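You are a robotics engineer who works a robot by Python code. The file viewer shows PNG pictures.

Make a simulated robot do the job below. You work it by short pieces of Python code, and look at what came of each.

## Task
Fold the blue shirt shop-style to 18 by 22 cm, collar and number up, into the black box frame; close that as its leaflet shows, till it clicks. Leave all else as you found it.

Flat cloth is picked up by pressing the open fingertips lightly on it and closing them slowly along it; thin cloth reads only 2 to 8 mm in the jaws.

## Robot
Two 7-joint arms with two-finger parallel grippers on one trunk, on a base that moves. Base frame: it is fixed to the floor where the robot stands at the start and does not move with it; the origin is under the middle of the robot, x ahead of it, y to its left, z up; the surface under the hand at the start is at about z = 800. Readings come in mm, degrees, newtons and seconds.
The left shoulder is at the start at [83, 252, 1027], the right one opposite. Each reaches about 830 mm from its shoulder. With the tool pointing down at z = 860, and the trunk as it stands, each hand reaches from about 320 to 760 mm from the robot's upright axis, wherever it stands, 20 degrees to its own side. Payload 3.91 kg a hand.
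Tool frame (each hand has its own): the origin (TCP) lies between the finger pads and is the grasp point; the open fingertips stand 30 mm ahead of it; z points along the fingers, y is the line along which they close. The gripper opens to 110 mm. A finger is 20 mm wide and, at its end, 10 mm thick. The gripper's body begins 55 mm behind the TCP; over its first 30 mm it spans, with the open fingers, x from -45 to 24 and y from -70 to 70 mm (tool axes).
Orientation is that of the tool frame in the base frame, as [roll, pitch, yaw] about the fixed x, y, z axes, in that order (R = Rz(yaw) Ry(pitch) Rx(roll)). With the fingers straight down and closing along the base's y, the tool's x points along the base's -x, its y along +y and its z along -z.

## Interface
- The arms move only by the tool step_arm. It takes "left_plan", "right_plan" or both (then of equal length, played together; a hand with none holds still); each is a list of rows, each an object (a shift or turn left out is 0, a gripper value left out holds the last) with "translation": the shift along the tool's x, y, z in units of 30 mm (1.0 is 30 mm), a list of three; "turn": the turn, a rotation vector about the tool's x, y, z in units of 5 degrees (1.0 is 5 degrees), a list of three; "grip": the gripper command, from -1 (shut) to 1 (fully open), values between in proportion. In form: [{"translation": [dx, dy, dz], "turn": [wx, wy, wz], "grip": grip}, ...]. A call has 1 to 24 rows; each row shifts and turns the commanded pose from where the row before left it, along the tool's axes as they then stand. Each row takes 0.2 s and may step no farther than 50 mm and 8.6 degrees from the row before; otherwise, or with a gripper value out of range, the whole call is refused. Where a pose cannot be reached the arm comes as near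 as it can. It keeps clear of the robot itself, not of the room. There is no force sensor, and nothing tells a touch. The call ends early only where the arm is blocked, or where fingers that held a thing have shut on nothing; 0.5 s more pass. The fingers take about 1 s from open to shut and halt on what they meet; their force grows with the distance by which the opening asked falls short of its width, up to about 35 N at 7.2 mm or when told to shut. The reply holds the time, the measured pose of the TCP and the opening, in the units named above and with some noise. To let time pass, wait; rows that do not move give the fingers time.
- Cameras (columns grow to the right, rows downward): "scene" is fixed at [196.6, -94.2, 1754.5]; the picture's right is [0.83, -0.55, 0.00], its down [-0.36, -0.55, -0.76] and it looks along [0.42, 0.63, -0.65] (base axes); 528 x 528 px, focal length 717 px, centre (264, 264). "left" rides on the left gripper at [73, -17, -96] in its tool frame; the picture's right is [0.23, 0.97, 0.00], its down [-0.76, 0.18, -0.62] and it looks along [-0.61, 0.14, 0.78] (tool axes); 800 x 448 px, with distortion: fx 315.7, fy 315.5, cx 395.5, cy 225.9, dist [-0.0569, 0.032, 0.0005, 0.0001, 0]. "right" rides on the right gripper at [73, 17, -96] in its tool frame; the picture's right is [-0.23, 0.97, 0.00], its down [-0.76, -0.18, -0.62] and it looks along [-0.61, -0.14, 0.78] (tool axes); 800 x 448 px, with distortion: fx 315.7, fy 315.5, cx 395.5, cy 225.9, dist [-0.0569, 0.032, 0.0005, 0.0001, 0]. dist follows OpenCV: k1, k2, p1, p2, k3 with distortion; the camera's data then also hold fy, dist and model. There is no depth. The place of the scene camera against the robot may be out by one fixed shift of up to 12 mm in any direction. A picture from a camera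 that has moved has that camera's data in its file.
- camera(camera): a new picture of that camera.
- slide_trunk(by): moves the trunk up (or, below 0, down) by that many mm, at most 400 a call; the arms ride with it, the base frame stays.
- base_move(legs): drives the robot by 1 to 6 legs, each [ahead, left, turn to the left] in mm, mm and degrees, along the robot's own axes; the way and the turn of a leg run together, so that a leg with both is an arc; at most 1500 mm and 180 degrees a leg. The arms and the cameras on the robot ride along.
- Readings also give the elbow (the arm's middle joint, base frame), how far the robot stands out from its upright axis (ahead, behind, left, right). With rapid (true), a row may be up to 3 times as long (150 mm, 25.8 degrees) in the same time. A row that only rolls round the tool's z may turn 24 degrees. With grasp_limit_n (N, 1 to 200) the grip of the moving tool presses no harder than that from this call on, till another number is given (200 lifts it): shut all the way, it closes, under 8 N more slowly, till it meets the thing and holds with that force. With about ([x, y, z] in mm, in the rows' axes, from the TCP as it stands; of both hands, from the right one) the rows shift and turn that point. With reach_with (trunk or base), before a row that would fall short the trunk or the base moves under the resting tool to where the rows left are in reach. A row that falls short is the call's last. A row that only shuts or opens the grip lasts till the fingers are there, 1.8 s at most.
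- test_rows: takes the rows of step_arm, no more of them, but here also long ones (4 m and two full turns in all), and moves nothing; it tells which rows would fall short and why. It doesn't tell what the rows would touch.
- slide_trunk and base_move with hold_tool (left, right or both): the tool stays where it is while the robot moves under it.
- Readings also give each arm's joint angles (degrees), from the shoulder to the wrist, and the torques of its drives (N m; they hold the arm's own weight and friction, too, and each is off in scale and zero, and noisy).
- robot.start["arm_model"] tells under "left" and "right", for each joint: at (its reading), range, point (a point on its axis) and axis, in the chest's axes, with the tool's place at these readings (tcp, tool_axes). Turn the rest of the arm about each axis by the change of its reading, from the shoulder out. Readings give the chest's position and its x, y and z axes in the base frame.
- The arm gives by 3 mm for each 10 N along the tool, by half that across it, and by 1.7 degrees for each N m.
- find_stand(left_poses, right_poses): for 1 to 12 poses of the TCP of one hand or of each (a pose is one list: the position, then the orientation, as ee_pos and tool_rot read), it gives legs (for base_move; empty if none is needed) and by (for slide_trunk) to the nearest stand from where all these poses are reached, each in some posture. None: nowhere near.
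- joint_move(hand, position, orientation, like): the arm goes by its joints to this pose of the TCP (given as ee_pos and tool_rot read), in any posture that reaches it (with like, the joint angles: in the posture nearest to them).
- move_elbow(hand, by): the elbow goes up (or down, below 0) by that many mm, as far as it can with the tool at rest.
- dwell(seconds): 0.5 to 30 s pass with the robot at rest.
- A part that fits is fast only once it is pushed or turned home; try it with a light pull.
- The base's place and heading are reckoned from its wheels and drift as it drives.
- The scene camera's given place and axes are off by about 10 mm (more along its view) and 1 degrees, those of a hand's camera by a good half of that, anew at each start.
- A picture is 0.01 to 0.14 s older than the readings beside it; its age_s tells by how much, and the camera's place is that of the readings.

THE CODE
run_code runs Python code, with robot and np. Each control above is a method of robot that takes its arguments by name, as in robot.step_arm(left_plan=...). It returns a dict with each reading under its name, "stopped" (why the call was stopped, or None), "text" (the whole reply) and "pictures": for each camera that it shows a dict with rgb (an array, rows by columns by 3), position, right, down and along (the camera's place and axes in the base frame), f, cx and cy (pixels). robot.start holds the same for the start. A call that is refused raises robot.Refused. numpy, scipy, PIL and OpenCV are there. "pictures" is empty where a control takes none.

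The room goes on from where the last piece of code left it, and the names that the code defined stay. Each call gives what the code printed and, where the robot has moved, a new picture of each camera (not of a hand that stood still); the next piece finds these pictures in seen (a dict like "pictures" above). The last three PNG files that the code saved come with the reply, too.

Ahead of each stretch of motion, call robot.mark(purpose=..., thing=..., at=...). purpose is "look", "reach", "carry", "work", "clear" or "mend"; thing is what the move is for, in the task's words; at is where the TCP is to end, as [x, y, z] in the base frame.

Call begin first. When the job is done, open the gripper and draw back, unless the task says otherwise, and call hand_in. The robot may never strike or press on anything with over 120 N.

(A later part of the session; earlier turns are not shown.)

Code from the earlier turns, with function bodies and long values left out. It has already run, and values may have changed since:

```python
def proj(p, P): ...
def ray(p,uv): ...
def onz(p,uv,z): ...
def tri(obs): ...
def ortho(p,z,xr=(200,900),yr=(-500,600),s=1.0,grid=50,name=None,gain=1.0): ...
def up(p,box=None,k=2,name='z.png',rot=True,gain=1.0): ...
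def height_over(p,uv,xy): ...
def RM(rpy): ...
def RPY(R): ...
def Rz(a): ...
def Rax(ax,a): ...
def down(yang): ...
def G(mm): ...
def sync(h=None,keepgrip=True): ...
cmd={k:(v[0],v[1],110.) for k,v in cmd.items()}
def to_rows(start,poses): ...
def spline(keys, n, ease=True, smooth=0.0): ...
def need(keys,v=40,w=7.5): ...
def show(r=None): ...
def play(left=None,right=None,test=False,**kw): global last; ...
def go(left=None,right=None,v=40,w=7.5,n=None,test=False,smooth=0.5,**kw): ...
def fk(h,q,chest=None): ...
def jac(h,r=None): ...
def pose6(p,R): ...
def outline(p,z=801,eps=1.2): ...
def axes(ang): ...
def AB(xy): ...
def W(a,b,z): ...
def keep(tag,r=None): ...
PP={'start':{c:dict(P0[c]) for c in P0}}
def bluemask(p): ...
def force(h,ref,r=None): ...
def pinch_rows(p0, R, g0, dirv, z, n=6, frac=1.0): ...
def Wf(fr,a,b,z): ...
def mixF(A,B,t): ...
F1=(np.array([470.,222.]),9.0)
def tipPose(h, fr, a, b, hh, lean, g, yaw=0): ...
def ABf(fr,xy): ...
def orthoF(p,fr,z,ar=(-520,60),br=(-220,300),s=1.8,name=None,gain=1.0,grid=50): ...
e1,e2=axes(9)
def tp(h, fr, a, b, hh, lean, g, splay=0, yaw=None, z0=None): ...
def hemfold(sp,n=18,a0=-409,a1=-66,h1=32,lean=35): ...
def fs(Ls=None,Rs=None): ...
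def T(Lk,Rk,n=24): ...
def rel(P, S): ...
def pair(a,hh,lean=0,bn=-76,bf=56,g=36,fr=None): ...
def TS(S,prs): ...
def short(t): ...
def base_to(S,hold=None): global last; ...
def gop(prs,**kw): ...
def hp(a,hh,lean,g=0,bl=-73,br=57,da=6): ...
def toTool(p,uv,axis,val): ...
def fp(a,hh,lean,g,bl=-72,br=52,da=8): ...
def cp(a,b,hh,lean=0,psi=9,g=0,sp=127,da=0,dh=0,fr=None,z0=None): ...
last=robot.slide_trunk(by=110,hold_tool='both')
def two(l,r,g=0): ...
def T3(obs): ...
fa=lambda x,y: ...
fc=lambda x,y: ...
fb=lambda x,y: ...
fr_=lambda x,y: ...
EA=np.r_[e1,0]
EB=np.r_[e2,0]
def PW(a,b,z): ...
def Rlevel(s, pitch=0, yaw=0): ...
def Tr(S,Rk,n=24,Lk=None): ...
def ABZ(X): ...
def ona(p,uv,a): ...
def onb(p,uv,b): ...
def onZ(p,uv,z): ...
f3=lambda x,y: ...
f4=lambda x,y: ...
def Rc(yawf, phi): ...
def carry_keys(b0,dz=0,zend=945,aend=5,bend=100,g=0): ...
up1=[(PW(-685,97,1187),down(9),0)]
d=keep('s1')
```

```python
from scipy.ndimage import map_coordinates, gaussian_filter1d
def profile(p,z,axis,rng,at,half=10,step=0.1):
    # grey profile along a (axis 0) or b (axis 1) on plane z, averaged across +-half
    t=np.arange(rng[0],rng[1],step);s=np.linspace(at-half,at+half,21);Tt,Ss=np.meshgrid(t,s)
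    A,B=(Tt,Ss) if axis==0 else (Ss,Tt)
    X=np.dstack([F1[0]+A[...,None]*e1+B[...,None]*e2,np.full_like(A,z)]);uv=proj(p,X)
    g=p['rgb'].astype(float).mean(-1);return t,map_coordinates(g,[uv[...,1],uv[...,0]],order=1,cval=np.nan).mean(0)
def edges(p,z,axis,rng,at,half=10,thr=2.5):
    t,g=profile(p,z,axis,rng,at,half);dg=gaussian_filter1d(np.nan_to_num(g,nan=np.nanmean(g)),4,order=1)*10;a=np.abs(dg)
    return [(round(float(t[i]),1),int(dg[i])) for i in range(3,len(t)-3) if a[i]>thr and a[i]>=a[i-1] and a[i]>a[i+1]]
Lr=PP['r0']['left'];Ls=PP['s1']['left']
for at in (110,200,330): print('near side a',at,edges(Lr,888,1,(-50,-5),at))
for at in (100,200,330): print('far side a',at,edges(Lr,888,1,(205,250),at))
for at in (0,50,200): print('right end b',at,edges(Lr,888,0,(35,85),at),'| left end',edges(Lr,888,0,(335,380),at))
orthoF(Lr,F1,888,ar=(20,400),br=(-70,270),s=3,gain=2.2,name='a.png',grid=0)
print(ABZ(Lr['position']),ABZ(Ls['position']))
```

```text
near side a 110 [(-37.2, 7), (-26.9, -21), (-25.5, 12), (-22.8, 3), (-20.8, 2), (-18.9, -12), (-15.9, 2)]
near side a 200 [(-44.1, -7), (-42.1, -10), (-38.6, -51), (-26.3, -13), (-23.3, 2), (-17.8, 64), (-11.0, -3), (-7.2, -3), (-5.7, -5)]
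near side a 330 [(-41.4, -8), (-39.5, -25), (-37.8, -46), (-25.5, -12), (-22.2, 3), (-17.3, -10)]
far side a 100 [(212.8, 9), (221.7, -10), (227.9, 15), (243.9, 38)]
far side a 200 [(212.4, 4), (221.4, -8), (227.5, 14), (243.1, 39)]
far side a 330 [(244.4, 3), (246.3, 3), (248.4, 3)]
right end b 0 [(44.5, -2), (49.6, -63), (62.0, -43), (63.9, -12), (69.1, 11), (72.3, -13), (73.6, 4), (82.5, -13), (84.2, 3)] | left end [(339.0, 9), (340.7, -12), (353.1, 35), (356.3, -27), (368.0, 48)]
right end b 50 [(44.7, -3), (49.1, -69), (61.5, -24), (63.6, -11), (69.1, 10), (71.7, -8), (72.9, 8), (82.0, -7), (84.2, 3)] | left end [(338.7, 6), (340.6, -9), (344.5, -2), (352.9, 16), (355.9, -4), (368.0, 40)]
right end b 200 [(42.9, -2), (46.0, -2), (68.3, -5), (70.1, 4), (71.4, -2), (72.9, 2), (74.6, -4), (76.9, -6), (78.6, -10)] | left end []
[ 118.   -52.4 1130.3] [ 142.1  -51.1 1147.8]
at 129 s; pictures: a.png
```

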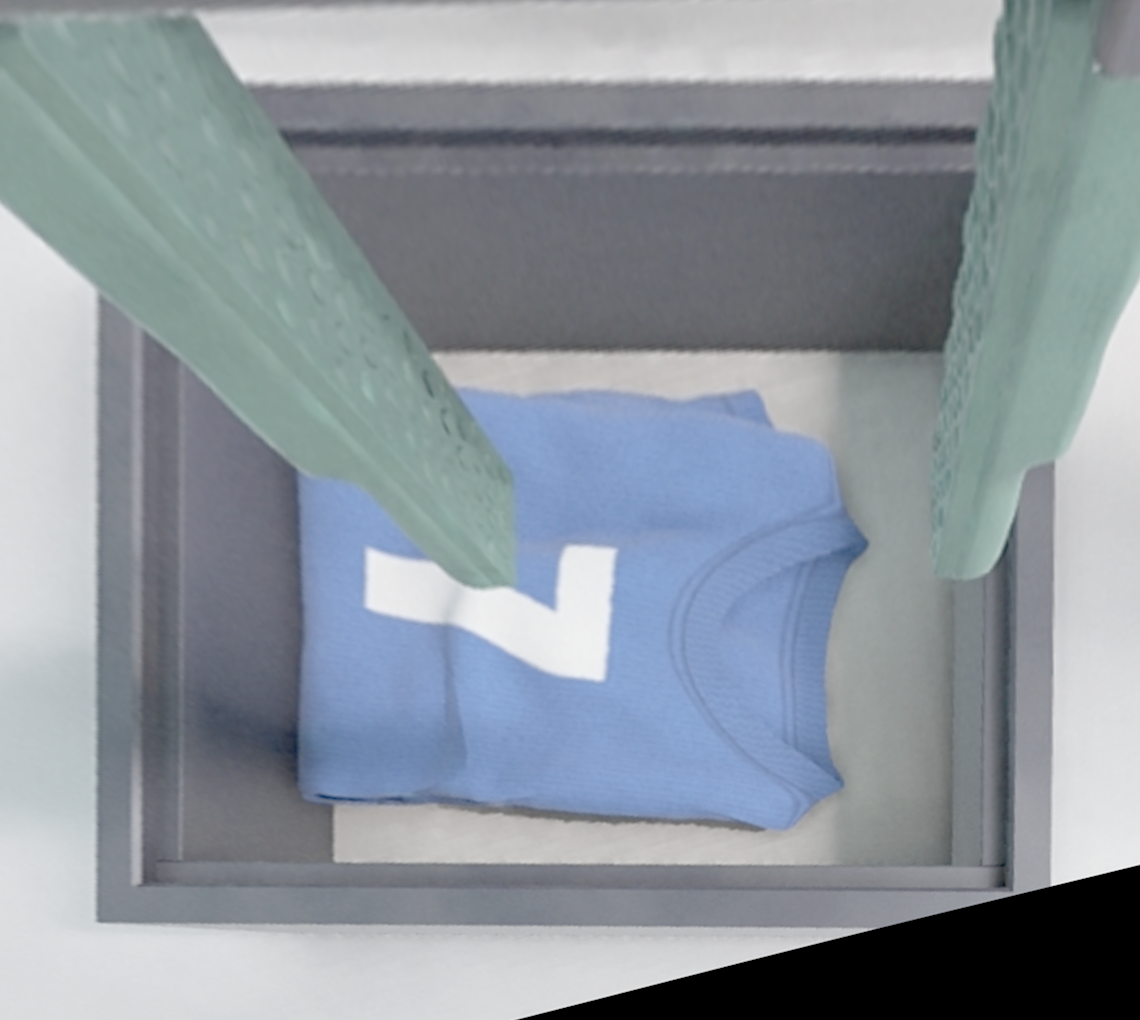

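```python
for at in (130,200,290): print('mat near a',at,edges(Ls,946.5,1,(-35,5),at,thr=15),'| box near',edges(Ls,888,1,(-50,-28),at+40,thr=15))
for at in (30,110): print('mat far a',at,edges(Ls,946.5,1,(190,226),at,half=6,thr=10))
for at in (10,60,150,200): print('b',at,'near end',edges(Ls,946.5,0,(10,55),at,thr=5),'far end',edges(Ls,946.5,0,(270,315),at,thr=15))
for at in (100,150): print('box far',edges(Ls,888,1,(205,250),at,thr=7))
for at in (50,200): print('box ends',edges(Ls,888,0,(40,70),at,thr=9),edges(Ls,888,0,(355,380),at,thr=15))
```

```text
mat near a 130 [(-32.1, -31), (-28.6, 146), (-3.6, -116)] | box near [(-44.1, 64), (-38.7, -54)]
mat near a 200 [(-31.5, -22), (-29.0, 143), (-4.1, -83)] | box near [(-38.2, -55)]
mat near a 290 [(-31.1, -21), (-29.4, 128)] | box near [(-39.3, -21), (-37.6, -48)]
mat far a 30 [(220.5, -50)]
mat far a 110 [(194.9, 22), (219.0, -53)]
b 10 near end [(20.2, 16), (45.3, -72), (46.7, 65)] far end [(278.6, 91), (304.6, -87)]
b 60 near end [(20.1, 67), (45.3, -75)] far end [(278.8, 92), (304.8, -78)]
b 150 near end [(20.0, 12), (45.1, -64), (46.7, 53)] far end [(279.0, 87), (305.4, -79)]
b 200 near end [(19.9, 46), (45.0, -19), (46.9, 6)] far end [(305.4, -36)]
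box far [(228.1, 11), (243.8, 41)]
box far [(227.9, 11), (243.3, 39)]
box ends [(48.4, -26), (60.6, -18), (62.6, -12)] [(367.9, 32)]
box ends [(47.0, -70), (59.1, -22)] [(367.2, 55)]
at 129 s; pictures: none, as the robot has not moved
```

```python
Rs=PP['s1']['right'];print(ABZ(Rs['position']))
up(Rs,(320,0,760,300),3,'a.png',rot=False,gain=2.4)
for uv in [(496,3),(501,140),(505,277),(489,3),(499,277),(733,3),(690,130),(640,258)]: print(uv,ona(Rs,uv,48.5),ona(Rs,uv,62))
print('mat near edge',[toTool(Rs,uv,2,15) for uv in [(333,2),(345,2),(383,172),(390,172)]])
```

```text
[-92.3 171.7 927. ]
(496, 3) [ 48.5 157.4 892.7] [ 62.  156.1 889.4]
(501, 140) [ 48.5 102.4 892.6] [ 62.   95.7 889.3]
(505, 277) [ 48.5   5.3 892.3] [ 62.  -10.7 889. ]
(489, 3) [ 48.5 158.  895.2] [ 62.  156.7 892.2]
(499, 277) [ 48.5   6.2 896.2] [ 62.   -9.7 893.3]
(733, 3) [ 48.5 136.9 809.2] [ 62.  133.5 797.9]
(690, 130) [ 48.5  88.1 806. ] [ 62.   80.1 794.4]
(640, 258) [ 48.5   3.4 808. ] [ 62.  -12.7 796.6]
mat near edge [array([71.9, -1.1, 15. ]), array([71.1,  2.3, 15. ]), array([13.9, -1. , 15. ]), array([13.3,  1.7, 15. ])]
at 129 s; pictures: a.png
```

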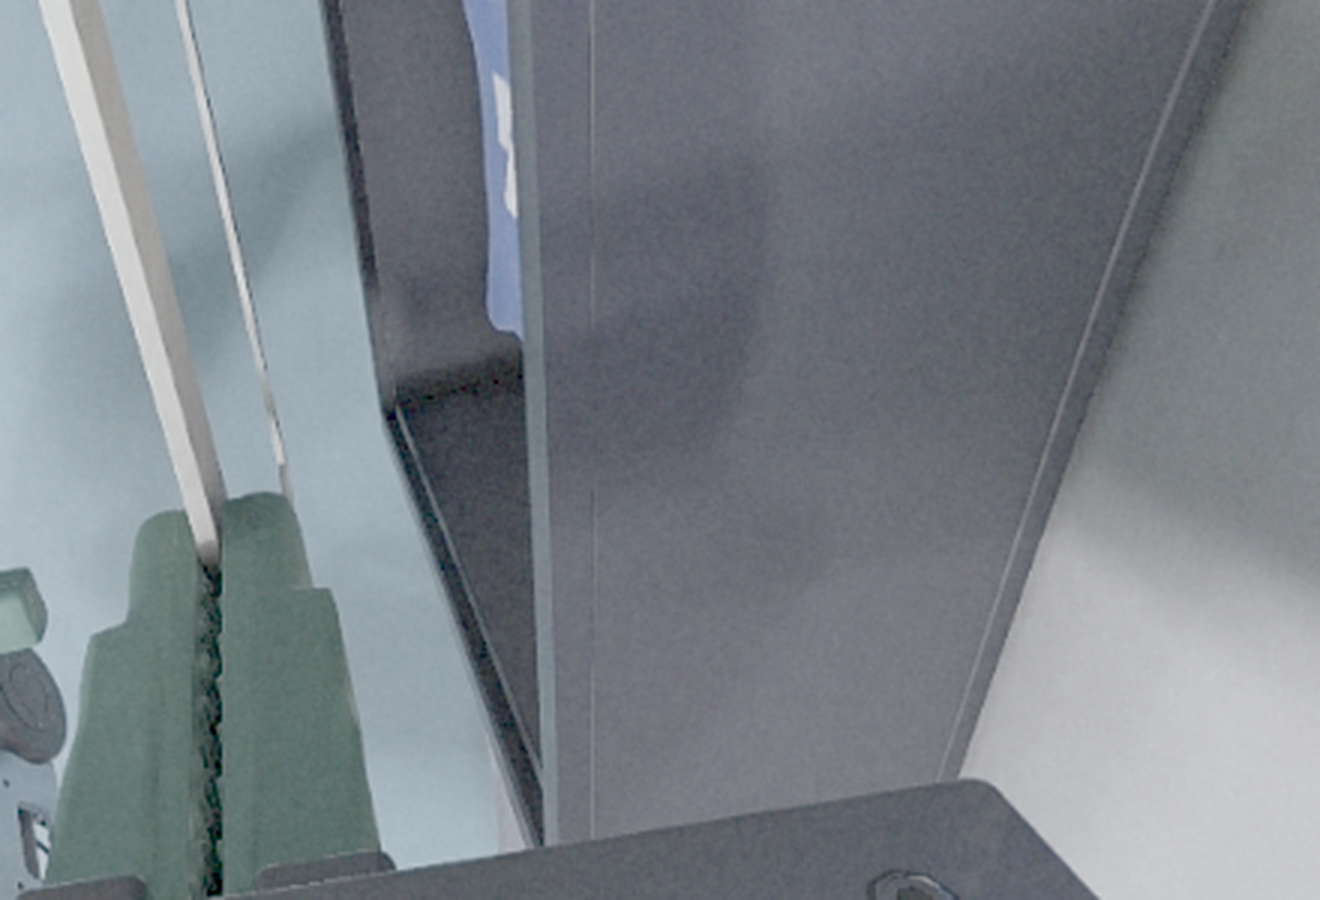

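```python
def LV(a,b,z,pitch=0,yaw=0,g=0,roll=0): return (PW(a,b,z),Rlevel(1,pitch,yaw)@Rz(roll),g)
go(right=[LV(13,103.8,905,1.6,-0.68)],v=18);show();d=keep('s2');Ls=d['left']
for at in (130,200,290): print('mat near a',at,edges(Ls,899,1,(-45,5),at,thr=15))
for at in (40,110): print('mat far a',at,edges(Ls,900,1,(195,250),at,half=6,thr=10))
for at in (10,60,150,200): print('b',at,'near end',edges(Ls,902,0,(15,65),at,thr=8),'far end',edges(Ls,895,0,(280,325),at,thr=15))
orthoF(Ls,F1,892,ar=(-10,390),br=(-70,270),s=2.8,gain=1.5,name='a.png',grid=0)
```

```text
left [466.2, 383.1, 1052.5] [-180.0, 0.1, -170.7] open 0.0 err [-0.5 -0.4  0.5] elbow [229.0, 570.0, 1176.0]
    q [136.9, 71.8, -91.3, 123.2, 104.8, -101.0, 53.1] tau [10.39, -3.38, 8.19, -1.38, -0.01, -0.04, 0.07]
right [570.0, 249.8, 905.2] [-91.6, 0.0, 8.3] open 1.9 err [-0.5 -1.3  0.2] elbow [488.9, -227.1, 917.9]
    q [75.8, 7.8, -71.4, 80.2, -51.1, 25.1, 8.9] tau [16.01, -5.17, 7.05, 4.6, 0.33, -0.6, 0.03]
t 130.7 stopped None base [128.1, -11.8, 9.0] chest [175.8, -4.3, 1141.2] [0.8784, 0.1392, -0.4572] [-397.0, 118.0]
mat near a 130 [(-34.9, -82), (-27.7, -26), (-23.3, 117), (2.2, -94)]
mat near a 200 [(-39.0, -49), (-27.2, -21), (-23.3, 118), (1.8, -78)]
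mat near a 290 [(-38.4, -45), (-26.6, -21), (-23.3, 113), (1.4, -32)]
mat far a 40 [(233.5, -11)]
mat far a 110 [(201.2, 40), (204.1, 29), (228.7, -13)]
b 10 near end [(51.3, -42), (52.5, 22), (53.9, -96)] far end [(288.8, 51), (314.7, -87)]
b 60 near end [(25.1, 81), (51.2, -77)] far end [(288.6, 53), (314.5, -78)]
b 150 near end [(24.3, 8), (49.9, -28), (52.5, -94)] far end [(288.1, 62), (314.3, -72)]
b 200 near end [(23.9, 9), (49.7, -45), (51.9, -36)] far end [(288.2, 28), (314.1, -67)]
at 131 s; pictures: scene, right, a.png
```

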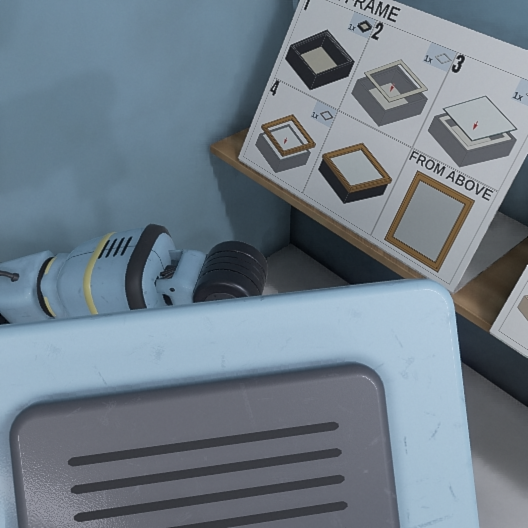

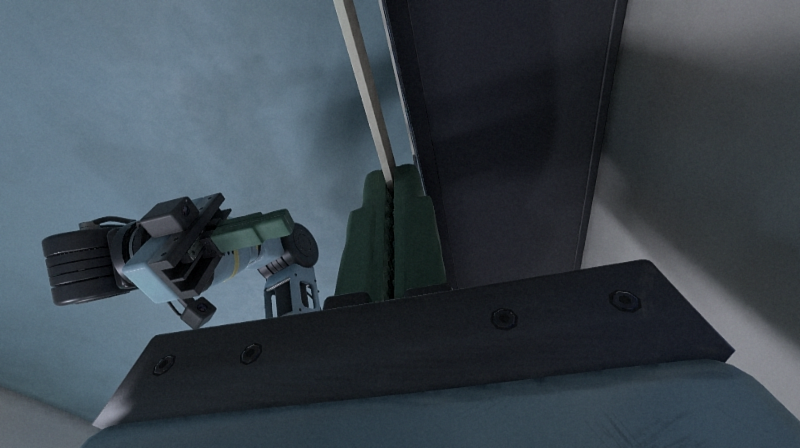

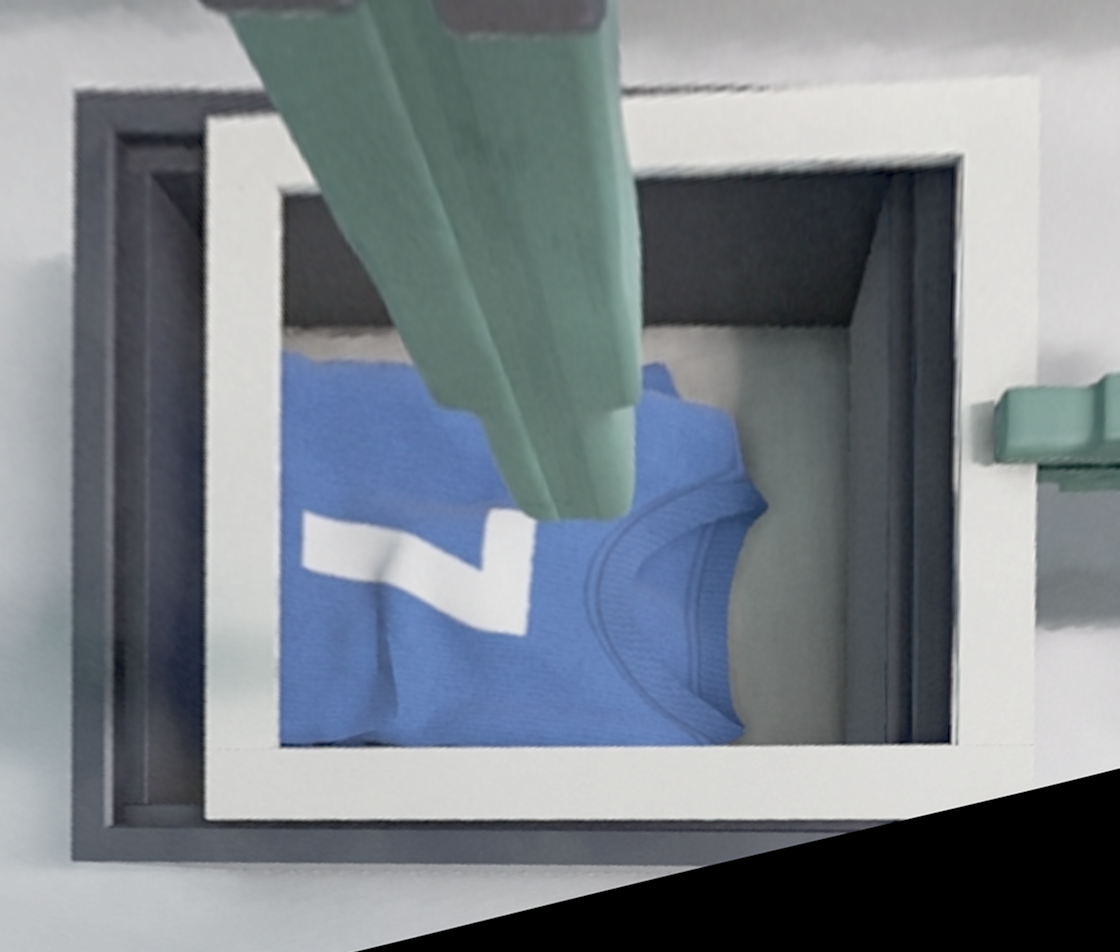

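```python
ref=last
go(right=[LV(14,102.7,895.7,1.55,-1.0)],n=4);show();print(force('right',ref));d=keep('s3');Ls=d['left']
for at in (130,200,290): print('mat near a',at,edges(Ls,889,1,(-45,5),at,thr=15))
for at in (110,140): print('far a',at,edges(Ls,889,1,(195,250),at,half=6,thr=10))
orthoF(Ls,F1,888,ar=(-10,390),br=(-70,270),s=2.8,gain=1.5,name='a.png',grid=0);up(d['right'],(300,0,560,300),3.5,'b.png',rot=False,gain=2.4)
```

```text
left [466.1, 383.1, 1052.5] [-180.0, 0.1, -170.7] open 0.0 err [-0.6 -0.4  0.5] elbow [229.0, 570.0, 1176.0]
    q [136.9, 71.8, -91.3, 123.2, 104.8, -101.0, 53.1] tau [10.55, -3.45, 8.16, -1.34, 0.01, -0.07, 0.07]
right [569.2, 250.1, 895.5] [-91.5, -0.1, 8.3] open 1.9 err [-0.  -1.8 -0.2] elbow [483.1, -225.1, 911.9]
    q [74.2, 7.2, -70.5, 78.9, -51.0, 26.1, 6.9] tau [16.85, -5.51, 7.13, 4.02, 0.44, -0.48, 0.23]
t 131.8 stopped None base [128.1, -11.8, 9.0] chest [175.7, -4.4, 1141.2] [0.8784, 0.1392, -0.4571] [-397.0, 118.0]
[-1.5 -2.3  0.1]
mat near a 130 [(-34.6, -85), (-26.8, -28), (-24.0, 118), (1.4, -92)]
mat near a 200 [(-38.6, -49), (-26.2, -18), (-24.0, 119), (1.2, -85)]
mat near a 290 [(-37.9, -45), (-23.8, 93), (0.8, -30)]
far a 110 [(202.0, 37), (204.9, 35), (231.1, -51), (242.2, 42)]
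far a 140 [(201.3, 36), (203.1, 33), (229.4, -57), (242.4, 37)]
at 132 s; pictures: scene, right, a.png, b.png
```

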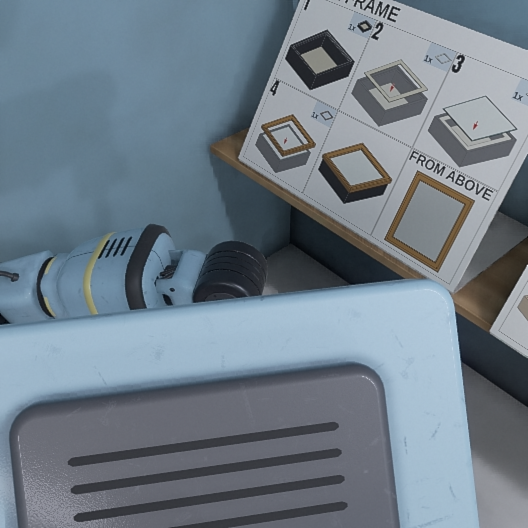

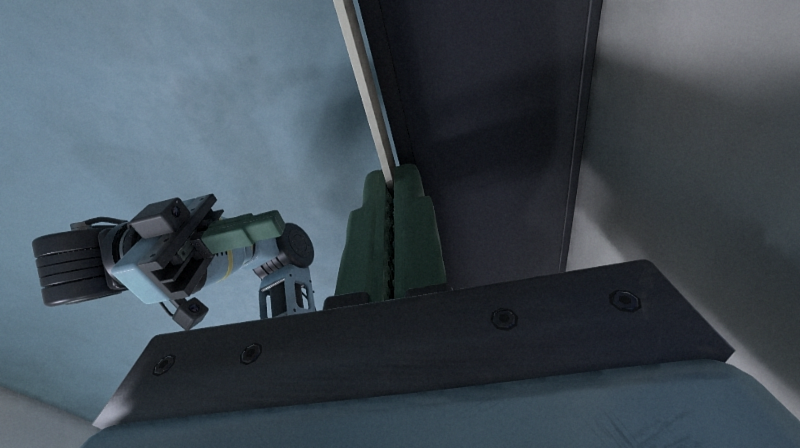

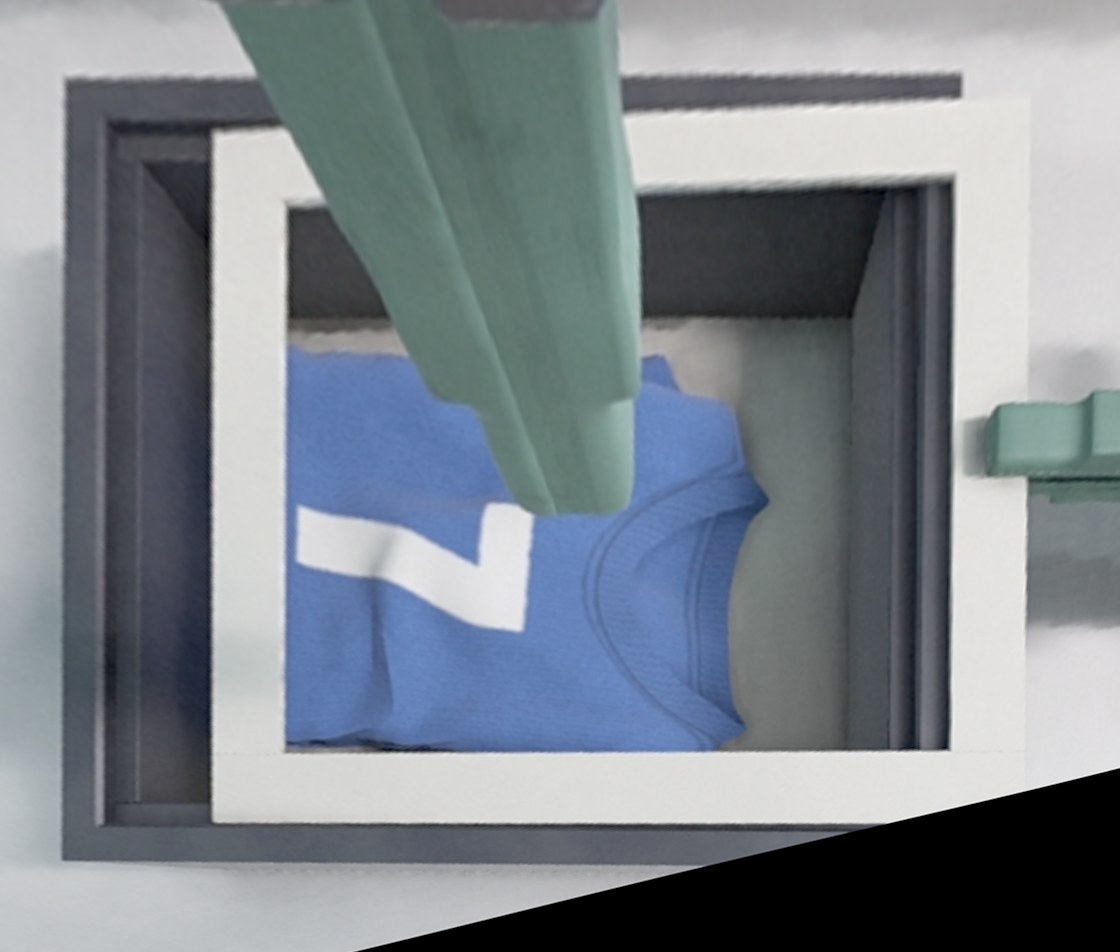

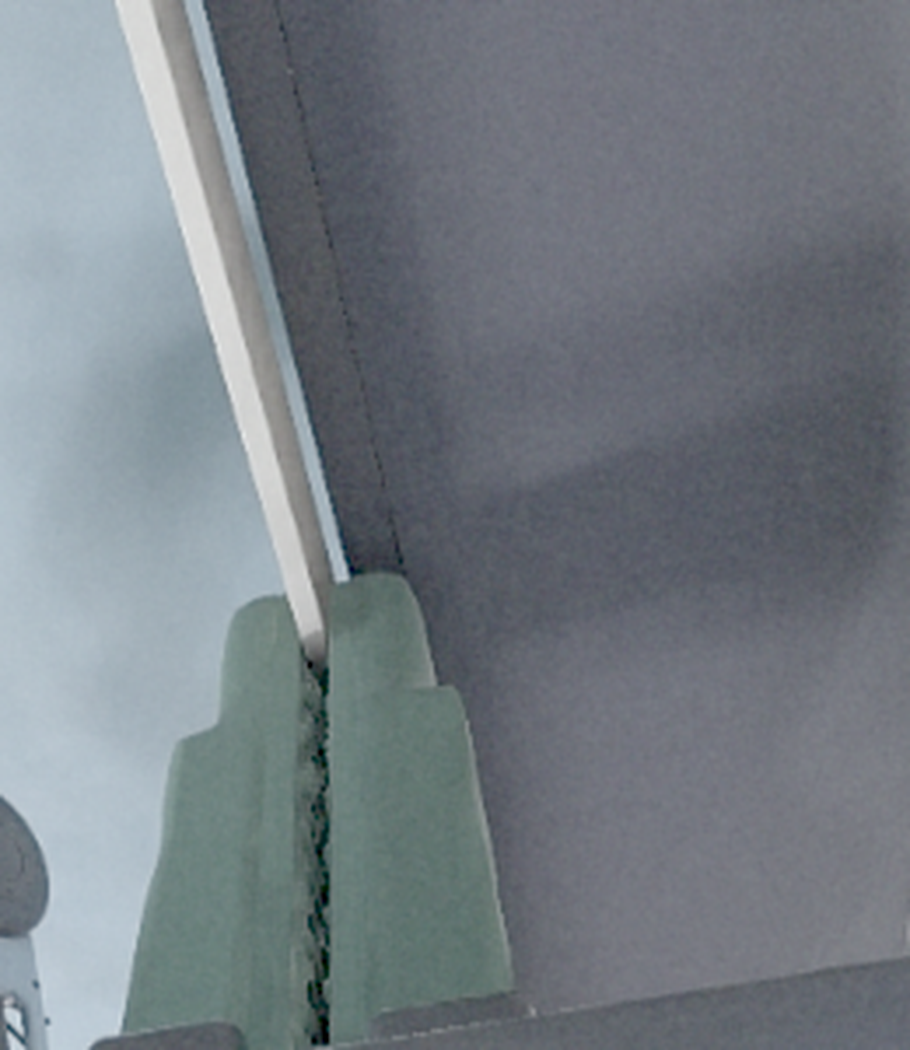

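```python
robot.mark(purpose='clear',thing='mat of the box frame, let go',at=[float(x) for x in PW(-60,102.7,905)])
play(right=[LV(14,102.9,894.5,1.5,-1.0,0),LV(14,102.9,894.5,1.5,-1.0,18),LV(14,102.9,894.5,1.5,-1.0,20),LV(8,102.9,894.5,1.5,-1.0,20),LV(-8,102.9,895,1.5,-1.0,20),LV(-25,102.9,897,1.5,-1.0,20)])
d=keep('s4');Ls=d['left']
for at in (130,200,290): print('mat near a',at,edges(Ls,889,1,(-45,5),at,thr=15))
for at in (10,60,150,200): print('b',at,'near end',edges(Ls,892,0,(15,65),at,thr=8),'far end',edges(Ls,884,0,(280,375),at,thr=12))
show()
```

```text
mat near a 130 [(-34.6, -91), (-26.8, -25), (-23.4, 125), (1.9, -100)]
mat near a 200 [(-38.6, -52), (-26.3, -15), (-23.0, 125), (2.0, -91)]
mat near a 290 [(-37.9, -48), (-24.4, -18), (-22.4, 112), (2.2, -41)]
b 10 near end [(53.2, -104), (57.1, 14), (62.8, -32), (64.3, -17)] far end [(291.3, 50), (317.7, -94), (356.4, 36), (359.5, -26), (371.5, 41)]
b 60 near end [(26.9, 82), (52.6, -112), (56.4, 9), (62.2, -29), (63.8, -16)] far end [(291.0, 61), (317.4, -84), (356.2, 23), (371.4, 31)]
b 150 near end [(25.7, 9), (51.4, -87), (60.9, -15), (63.5, -10)] far end [(290.3, 58), (316.8, -76), (356.0, 18), (371.1, 32)]
b 200 near end [(24.8, 9), (50.7, -59), (60.3, -8)] far end [(290.0, 42), (316.5, -73), (355.7, 14), (370.7, 53)]
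left [466.1, 383.1, 1052.5] [-180.0, 0.1, -170.7] open 0.0 err [-0.6 -0.4  0.5] elbow [229.0, 570.0, 1176.0]
    q [136.9, 71.8, -91.3, 123.3, 104.8, -101.0, 53.1] tau [10.51, -3.63, 8.13, -1.27, -0.03, -0.06, 0.05]
right [574.8, 212.1, 896.9] [-91.5, -0.1, 7.7] open 20.8 err [-0.7 -1.3 -0.1] elbow [482.9, -260.9, 911.2]
    q [73.5, 13.5, -69.9, 84.8, -50.5, 26.2, 7.8] tau [15.57, -4.23, 7.42, 4.06, 0.45, -0.39, 0.09]
t 133.7 stopped None base [128.1, -11.9, 9.0] chest [175.7, -4.4, 1141.2] [0.8784, 0.1393, -0.4571] [-397.0, 118.0]
at 134 s; pictures: scene, right
```

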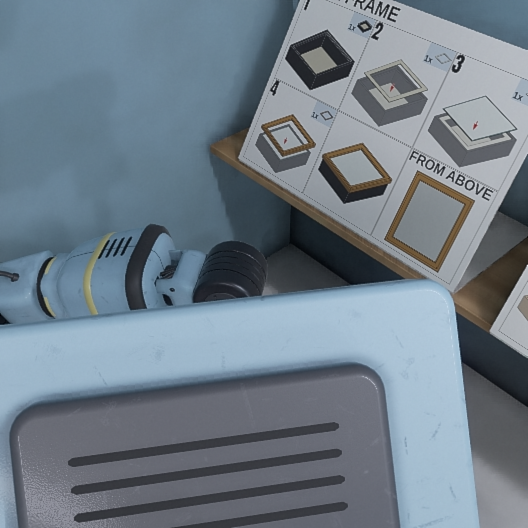

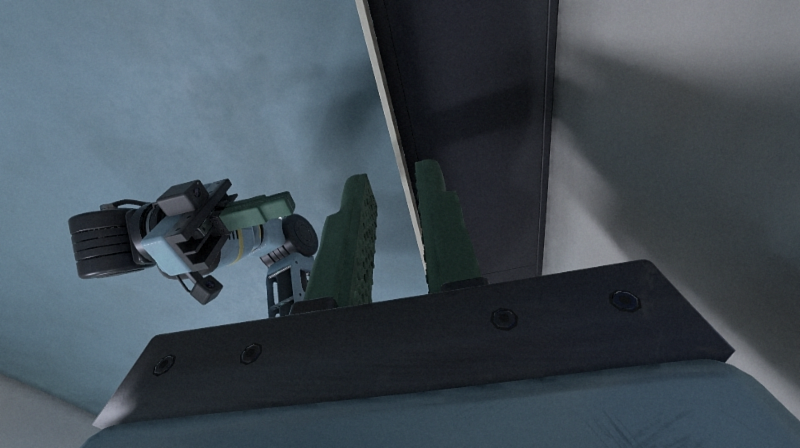

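```python
robot.mark(purpose='work',thing='mat of the box frame, slide it into the recess',at=[float(x) for x in PW(316,101,903)])
Lk=[(PW(255,95,960),down(99),0),(PW(270,101,903),down(99),0)]
r=go(left=Lk+[(PW(317,101,903),down(99),0)],test=True)
if 'every row' in r['text']:
    go(left=Lk,v=34);d=keep('s5');Ls=d['left']
    print('finger faces',toTool(Ls,(381,180),2,22),toTool(Ls,(428,186),2,22))
    for at in (70,130): print('far end',edges(Ls,885,0,(275,375),at,thr=12))
    go(left=[(PW(316,101,903),down(99),0)],v=9);show();d=keep('s6');Ls=d['left']
    for at in (60,130): print('far end',edges(Ls,885,0,(275,375),at,thr=8),'near end',edges(Ls,885,0,(20,110),at+60,thr=8))
```

```text
every row is in reach
finger faces [ 4.4 -7.6 22. ] [ 6.2 12.8 22. ]
far end [(293.5, 65), (319.2, -139), (345.1, 20), (346.3, -22), (358.6, 50), (361.8, -31), (374.2, 43)]
far end [(319.0, -83), (358.7, 16), (374.2, 72)]
left [520.2, 549.6, 903.6] [-179.8, 0.0, -171.0] open 0.0 err [-0.1 -0.3  0.6] elbow [215.0, 576.2, 1132.1]
    q [119.0, 75.5, -98.9, 95.0, 90.0, -82.8, 19.4] tau [11.73, -0.57, 9.4, 0.31, -0.09, -0.04, 0.05]
right [574.9, 212.2, 896.9] [-91.5, -0.1, 7.8] open 20.8 err [-0.6 -1.2 -0.1] elbow [482.9, -260.9, 911.2]
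    q [73.3, 13.4, -69.8, 84.7, -50.5, 26.3, 7.6] tau [16.32, -4.09, 7.3, 4.5, 0.4, -0.43, 0.08]
t 137.8 stopped None base [128.1, -11.8, 9.0] chest [175.5, -4.3, 1141.9] [0.8788, 0.1393, -0.4563] [-397.0, 118.0]
code77:10: RuntimeWarning: Mean of empty slice
  t,g=profile(p,z,axis,rng,at,half);dg=gaussian_filter1d(np.nan_to_num(g,nan=np.nanmean(g)),4,order=1)*10;a=np.abs(dg)
far end [(282.3, -14), (288.1, 17), (328.1, -8), (329.5, 117), (355.1, -116), (358.1, 47), (360.6, -30), (373.2, 30)] near end []
far end [(306.6, 19), (309.7, -28), (346.1, 9), (347.1, 10), (348.5, 8), (354.8, -59), (358.0, 11), (373.0, 41)] near end []
at 138 s; pictures: scene, left
```

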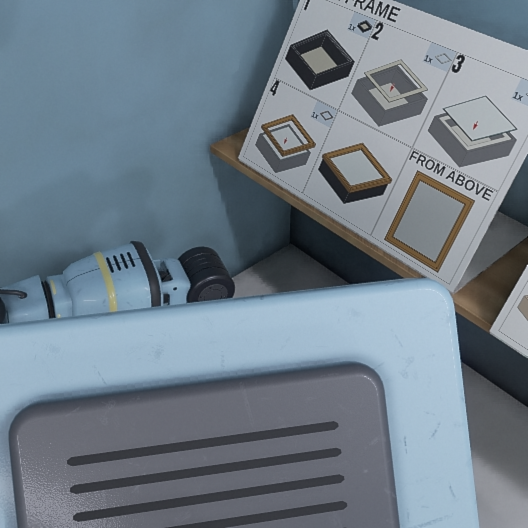

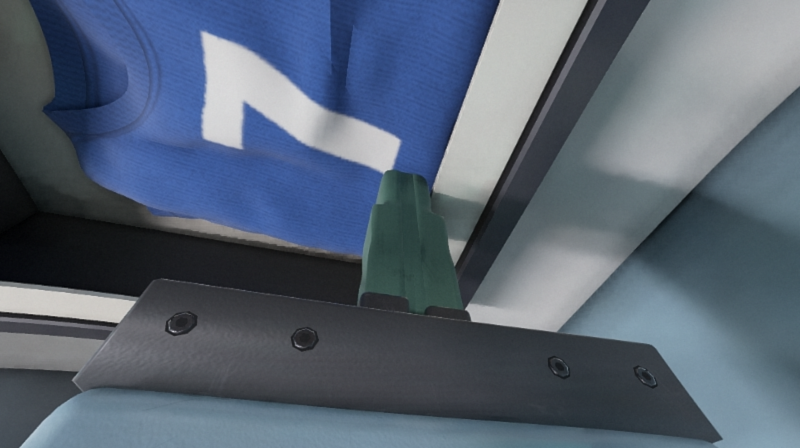

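```python
import inspect
keep('m1')
for k in ['left','right']:
    from PIL import Image
    Image.fromarray(PP['m1'][k]['rgb']).resize((1600,896),Image.LANCZOS).save(f'/tmp/m1_{k}.png')
print(cmd)
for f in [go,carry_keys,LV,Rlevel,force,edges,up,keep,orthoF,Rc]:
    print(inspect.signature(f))
```

```text
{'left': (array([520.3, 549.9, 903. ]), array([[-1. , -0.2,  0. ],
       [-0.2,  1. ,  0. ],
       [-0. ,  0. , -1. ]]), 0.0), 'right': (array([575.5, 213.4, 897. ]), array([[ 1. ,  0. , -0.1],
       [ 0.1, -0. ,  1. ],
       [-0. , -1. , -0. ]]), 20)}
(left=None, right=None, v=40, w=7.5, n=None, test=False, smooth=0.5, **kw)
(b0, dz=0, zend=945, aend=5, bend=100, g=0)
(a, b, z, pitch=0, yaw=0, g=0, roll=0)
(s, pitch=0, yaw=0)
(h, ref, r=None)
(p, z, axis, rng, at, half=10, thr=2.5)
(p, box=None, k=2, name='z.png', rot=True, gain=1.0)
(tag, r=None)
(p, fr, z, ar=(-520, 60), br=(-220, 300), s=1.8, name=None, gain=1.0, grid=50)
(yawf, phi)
at 138 s; pictures: m1_left.png, m1_right.png
```

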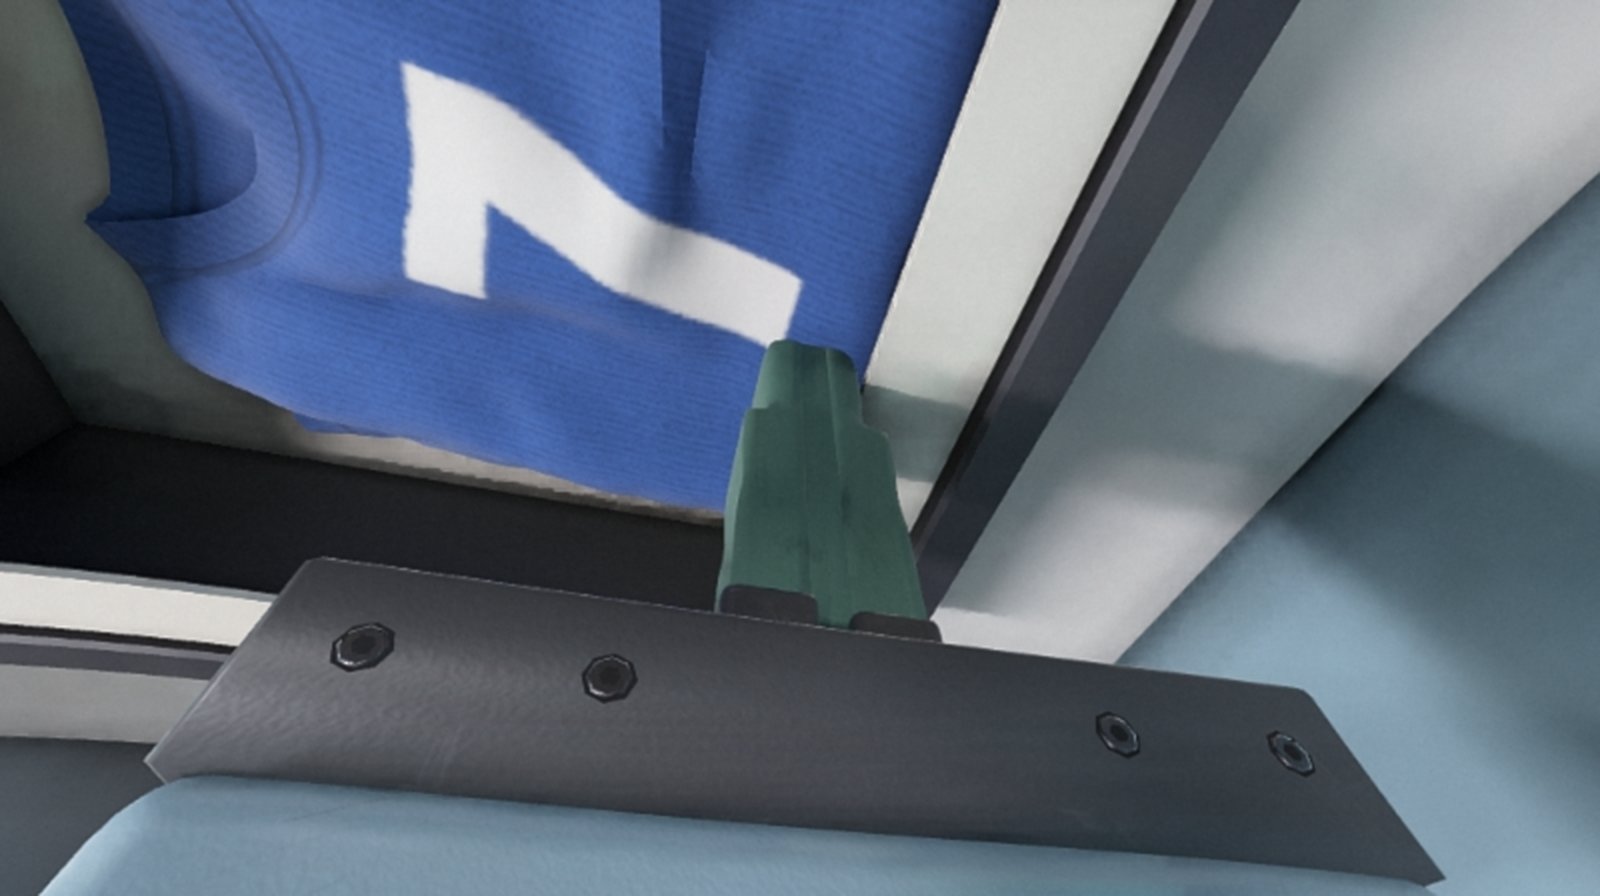

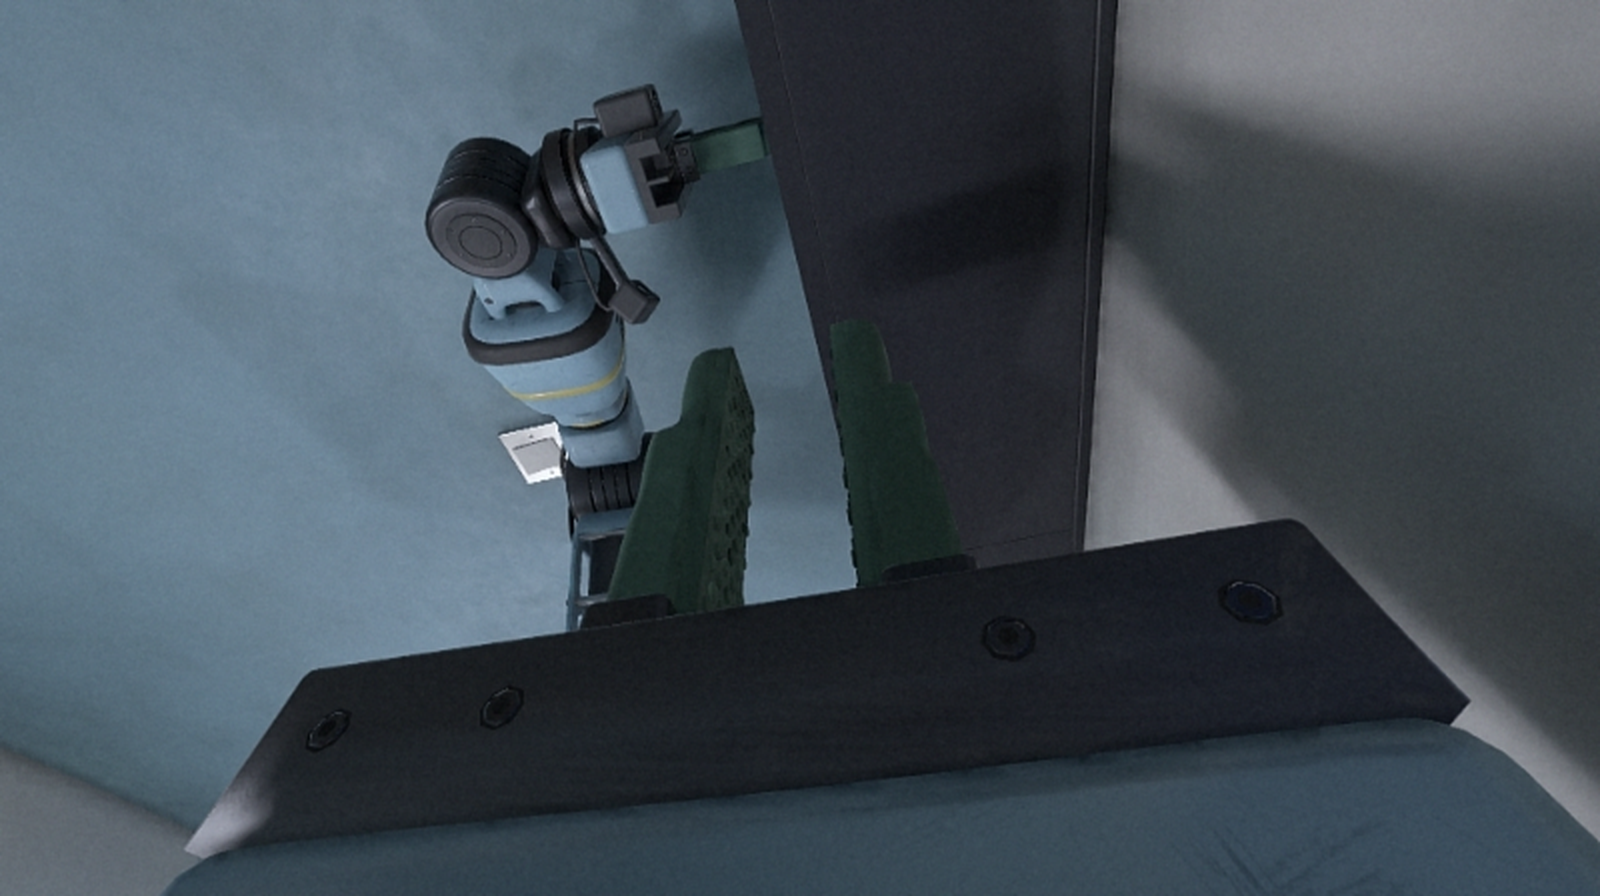

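```python
up(PP['m1']['right'],(340,0,460,200),6,'/tmp/z1.png',rot=False,gain=1.6)
up(PP['m1']['left'],(0,230,200,380),6,'/tmp/z2.png',rot=False,gain=1.3)
print(PP['m1']['right']['position'], ABZ(PP['m1']['right']['position']))
```

```text
[660.  126.2 881.8] [-124.3  172.7  881.8]
at 138 s; pictures: z1.png, z2.png
```

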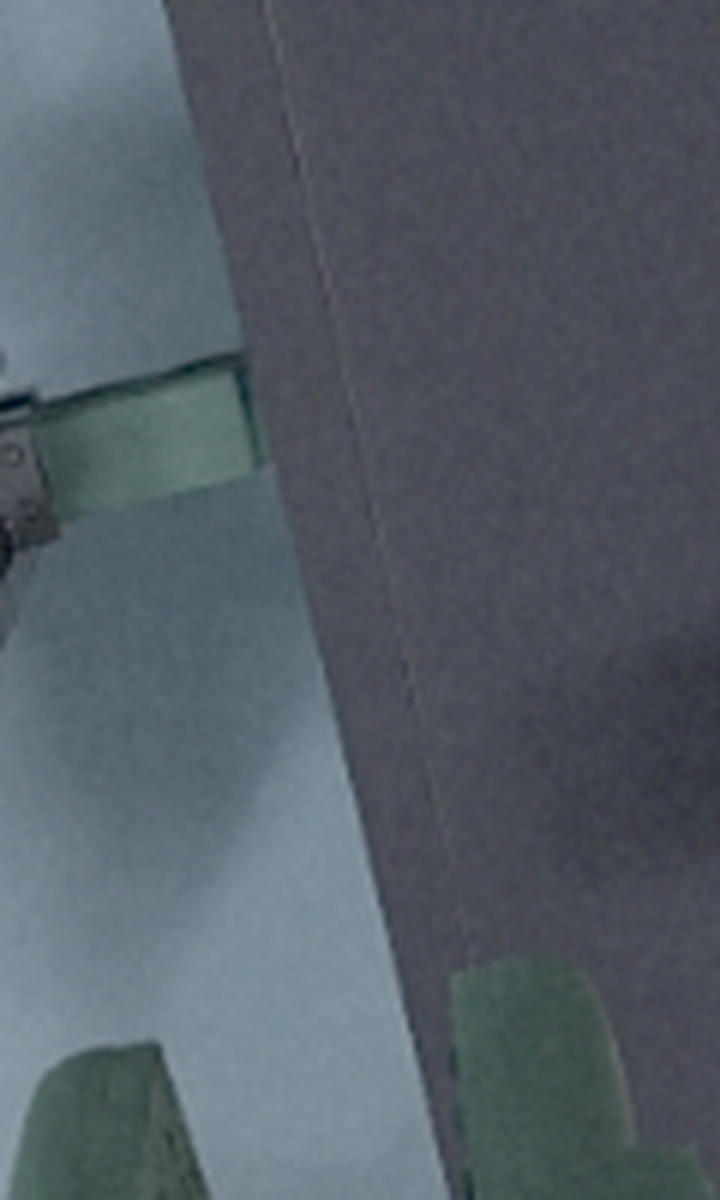

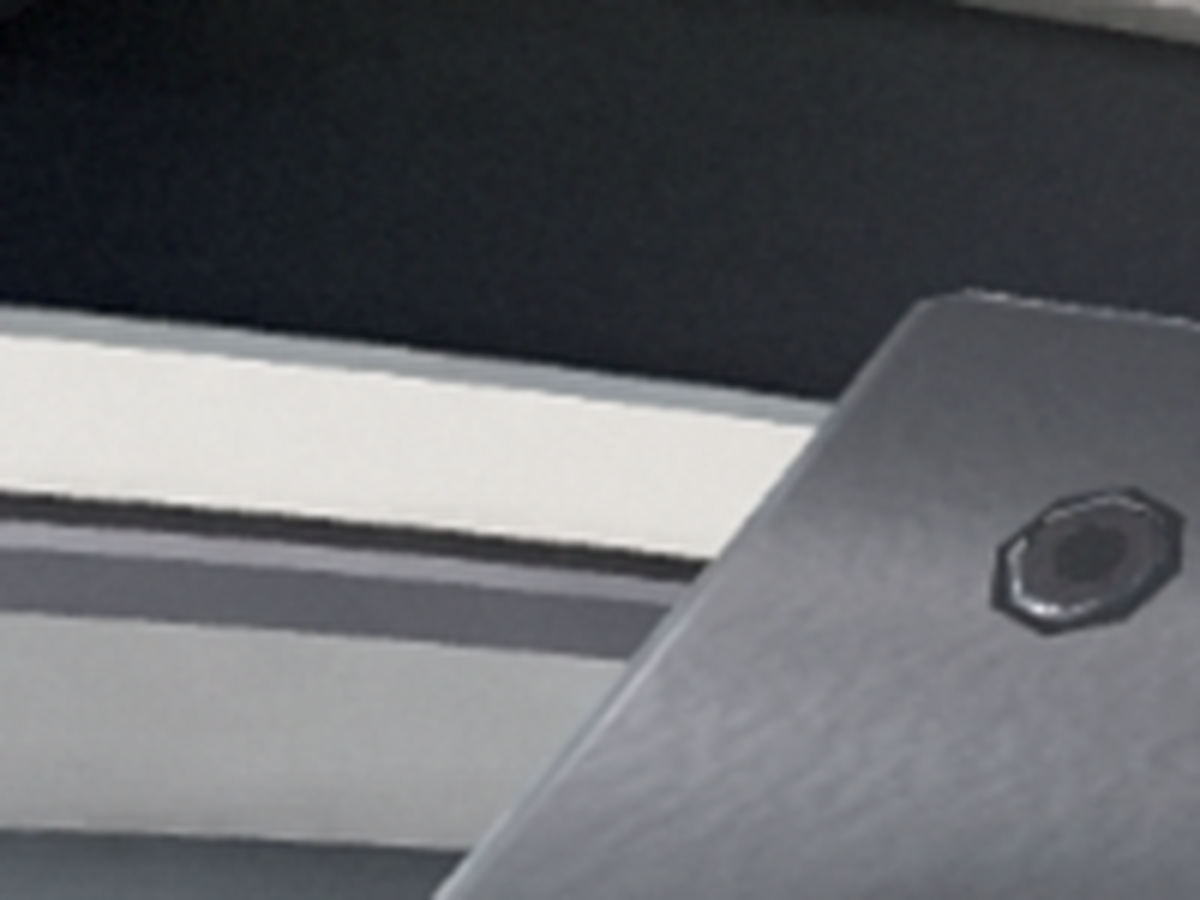

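```python
from scipy.spatial.transform import Rotation as Ro
ks=carry_keys(97)
for p,R,g in ks:
    print(np.round(ABZ(p)), 'z',np.round([R[:,2]@EA,R[:,2]@EB,R[2,2]],2),'y',np.round([R[:,1]@EA,R[:,1]@EB,R[2,1]],2),g)
print(list(PP.keys()))
print(last['text'] if isinstance(last,dict) and 'text' in last else last)
```

```text
[-600.   52. 1186.] z [ 0.  0. -1.] y [-0.  1.  0.] 0
[-450.   45. 1180.] z [ 0.  0. -1.] y [-0.4  0.9  0. ] 0
[-330.   70. 1165.] z [ 0.2  0.  -1. ] y [-0.9  0.5 -0.1] 0
[-235.   92. 1140.] z [ 0.6  0.  -0.8] y [-0.8  0.  -0.6] 0
[-160.  100. 1065.] z [ 0.9 -0.  -0.5] y [-0.5  0.  -0.9] 0
[-85. 100. 990.] z [ 1.   0.  -0.2] y [-0.2  0.  -1. ] 0
[  5. 100. 945.] z [1. 0. 0.] y [ 0.  0. -1.] 0
['start', 'h1', 'h2', 'p1', 'd1', 'f1', 'f2', 'f3', 'f4', 'h3', 'h4', 'p2', 'f5', 'h5', 'h5b', 'h6', 'h7', 'p3', 'f6', 'f7', 'f8', 'h8', 'h9', 'h10', 'p4', 'c1', 'c2', 'c3', 'c4', 'c5', 'c6', 'm1', 'm2', 'm3', 'm4', 'm5', 'm6', 'r0', 'r1', 'r2', 'r3', 'r4', 'r5', 's1', 's2', 's3', 's4', 's5', 's6']
clock: 137.8
left_ee_pos: [520.2, 549.6, 903.6]
left_tool_rot: [-179.8, 0.0, -171.0]
left_opening: 0.0
left_joint angles: [119.0, 75.5, -98.9, 95.0, 90.0, -82.8, 19.4]
left_joint torques: [11.73, -0.57, 9.4, 0.31, -0.09, -0.04, 0.05]
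left_elbow: [215.0, 576.2, 1132.1]
right_ee_pos: [574.9, 212.2, 896.9]
right_tool_rot: [-91.5, -0.1, 7.8]
right_opening: 20.8
right_joint angles: [73.3, 13.4, -69.8, 84.7, -50.5, 26.3, 7.6]
right_joint torques: [16.32, -4.09, 7.3, 4.5, 0.4, -0.43, 0.08]
right_elbow: [482.9, -260.9, 911.2]
left joints allow a turn about the tool's z of: [190.0, -150.0]
trunk travel left (down, up): [-397.0, 118.0]
robot x, y, heading: [128.1, -11.8, 9.0]
stands out: [570.0, 290.0, 630.0, 380.0]
chest position: [175.5, -4.3, 1141.9]
chest axes: [[0.8788, 0.1393, -0.4563], [-0.1566, 0.9877, 0.0], [0.4507, 0.0715, 0.8898]]
at 138 s; pictures: none, as the robot has not moved
```

```python
for t in ['r0','r1','r2','r3','r4','r5']:
    for k,p in PP[t].items():
        if k=='right': print(t,k,np.round(ABZ(p['position'])))
ims=[PP[t]['right']['rgb'] for t in ['r0','r1','r2','r3','r4','r5']]
M=np.vstack([np.hstack(ims[i:i+2]) for i in (0,2,4)])
Image.fromarray(M).save('/tmp/rack.png')
```

```text
r0 right [-370.  149. 1210.]
r1 right [-295.  116. 1250.]
r2 right [-614.  101. 1259.]
r3 right [-614.  101. 1217.]
r4 right [-614.  112. 1217.]
r5 right [-614.  112. 1282.]
at 138 s; pictures: rack.png
```

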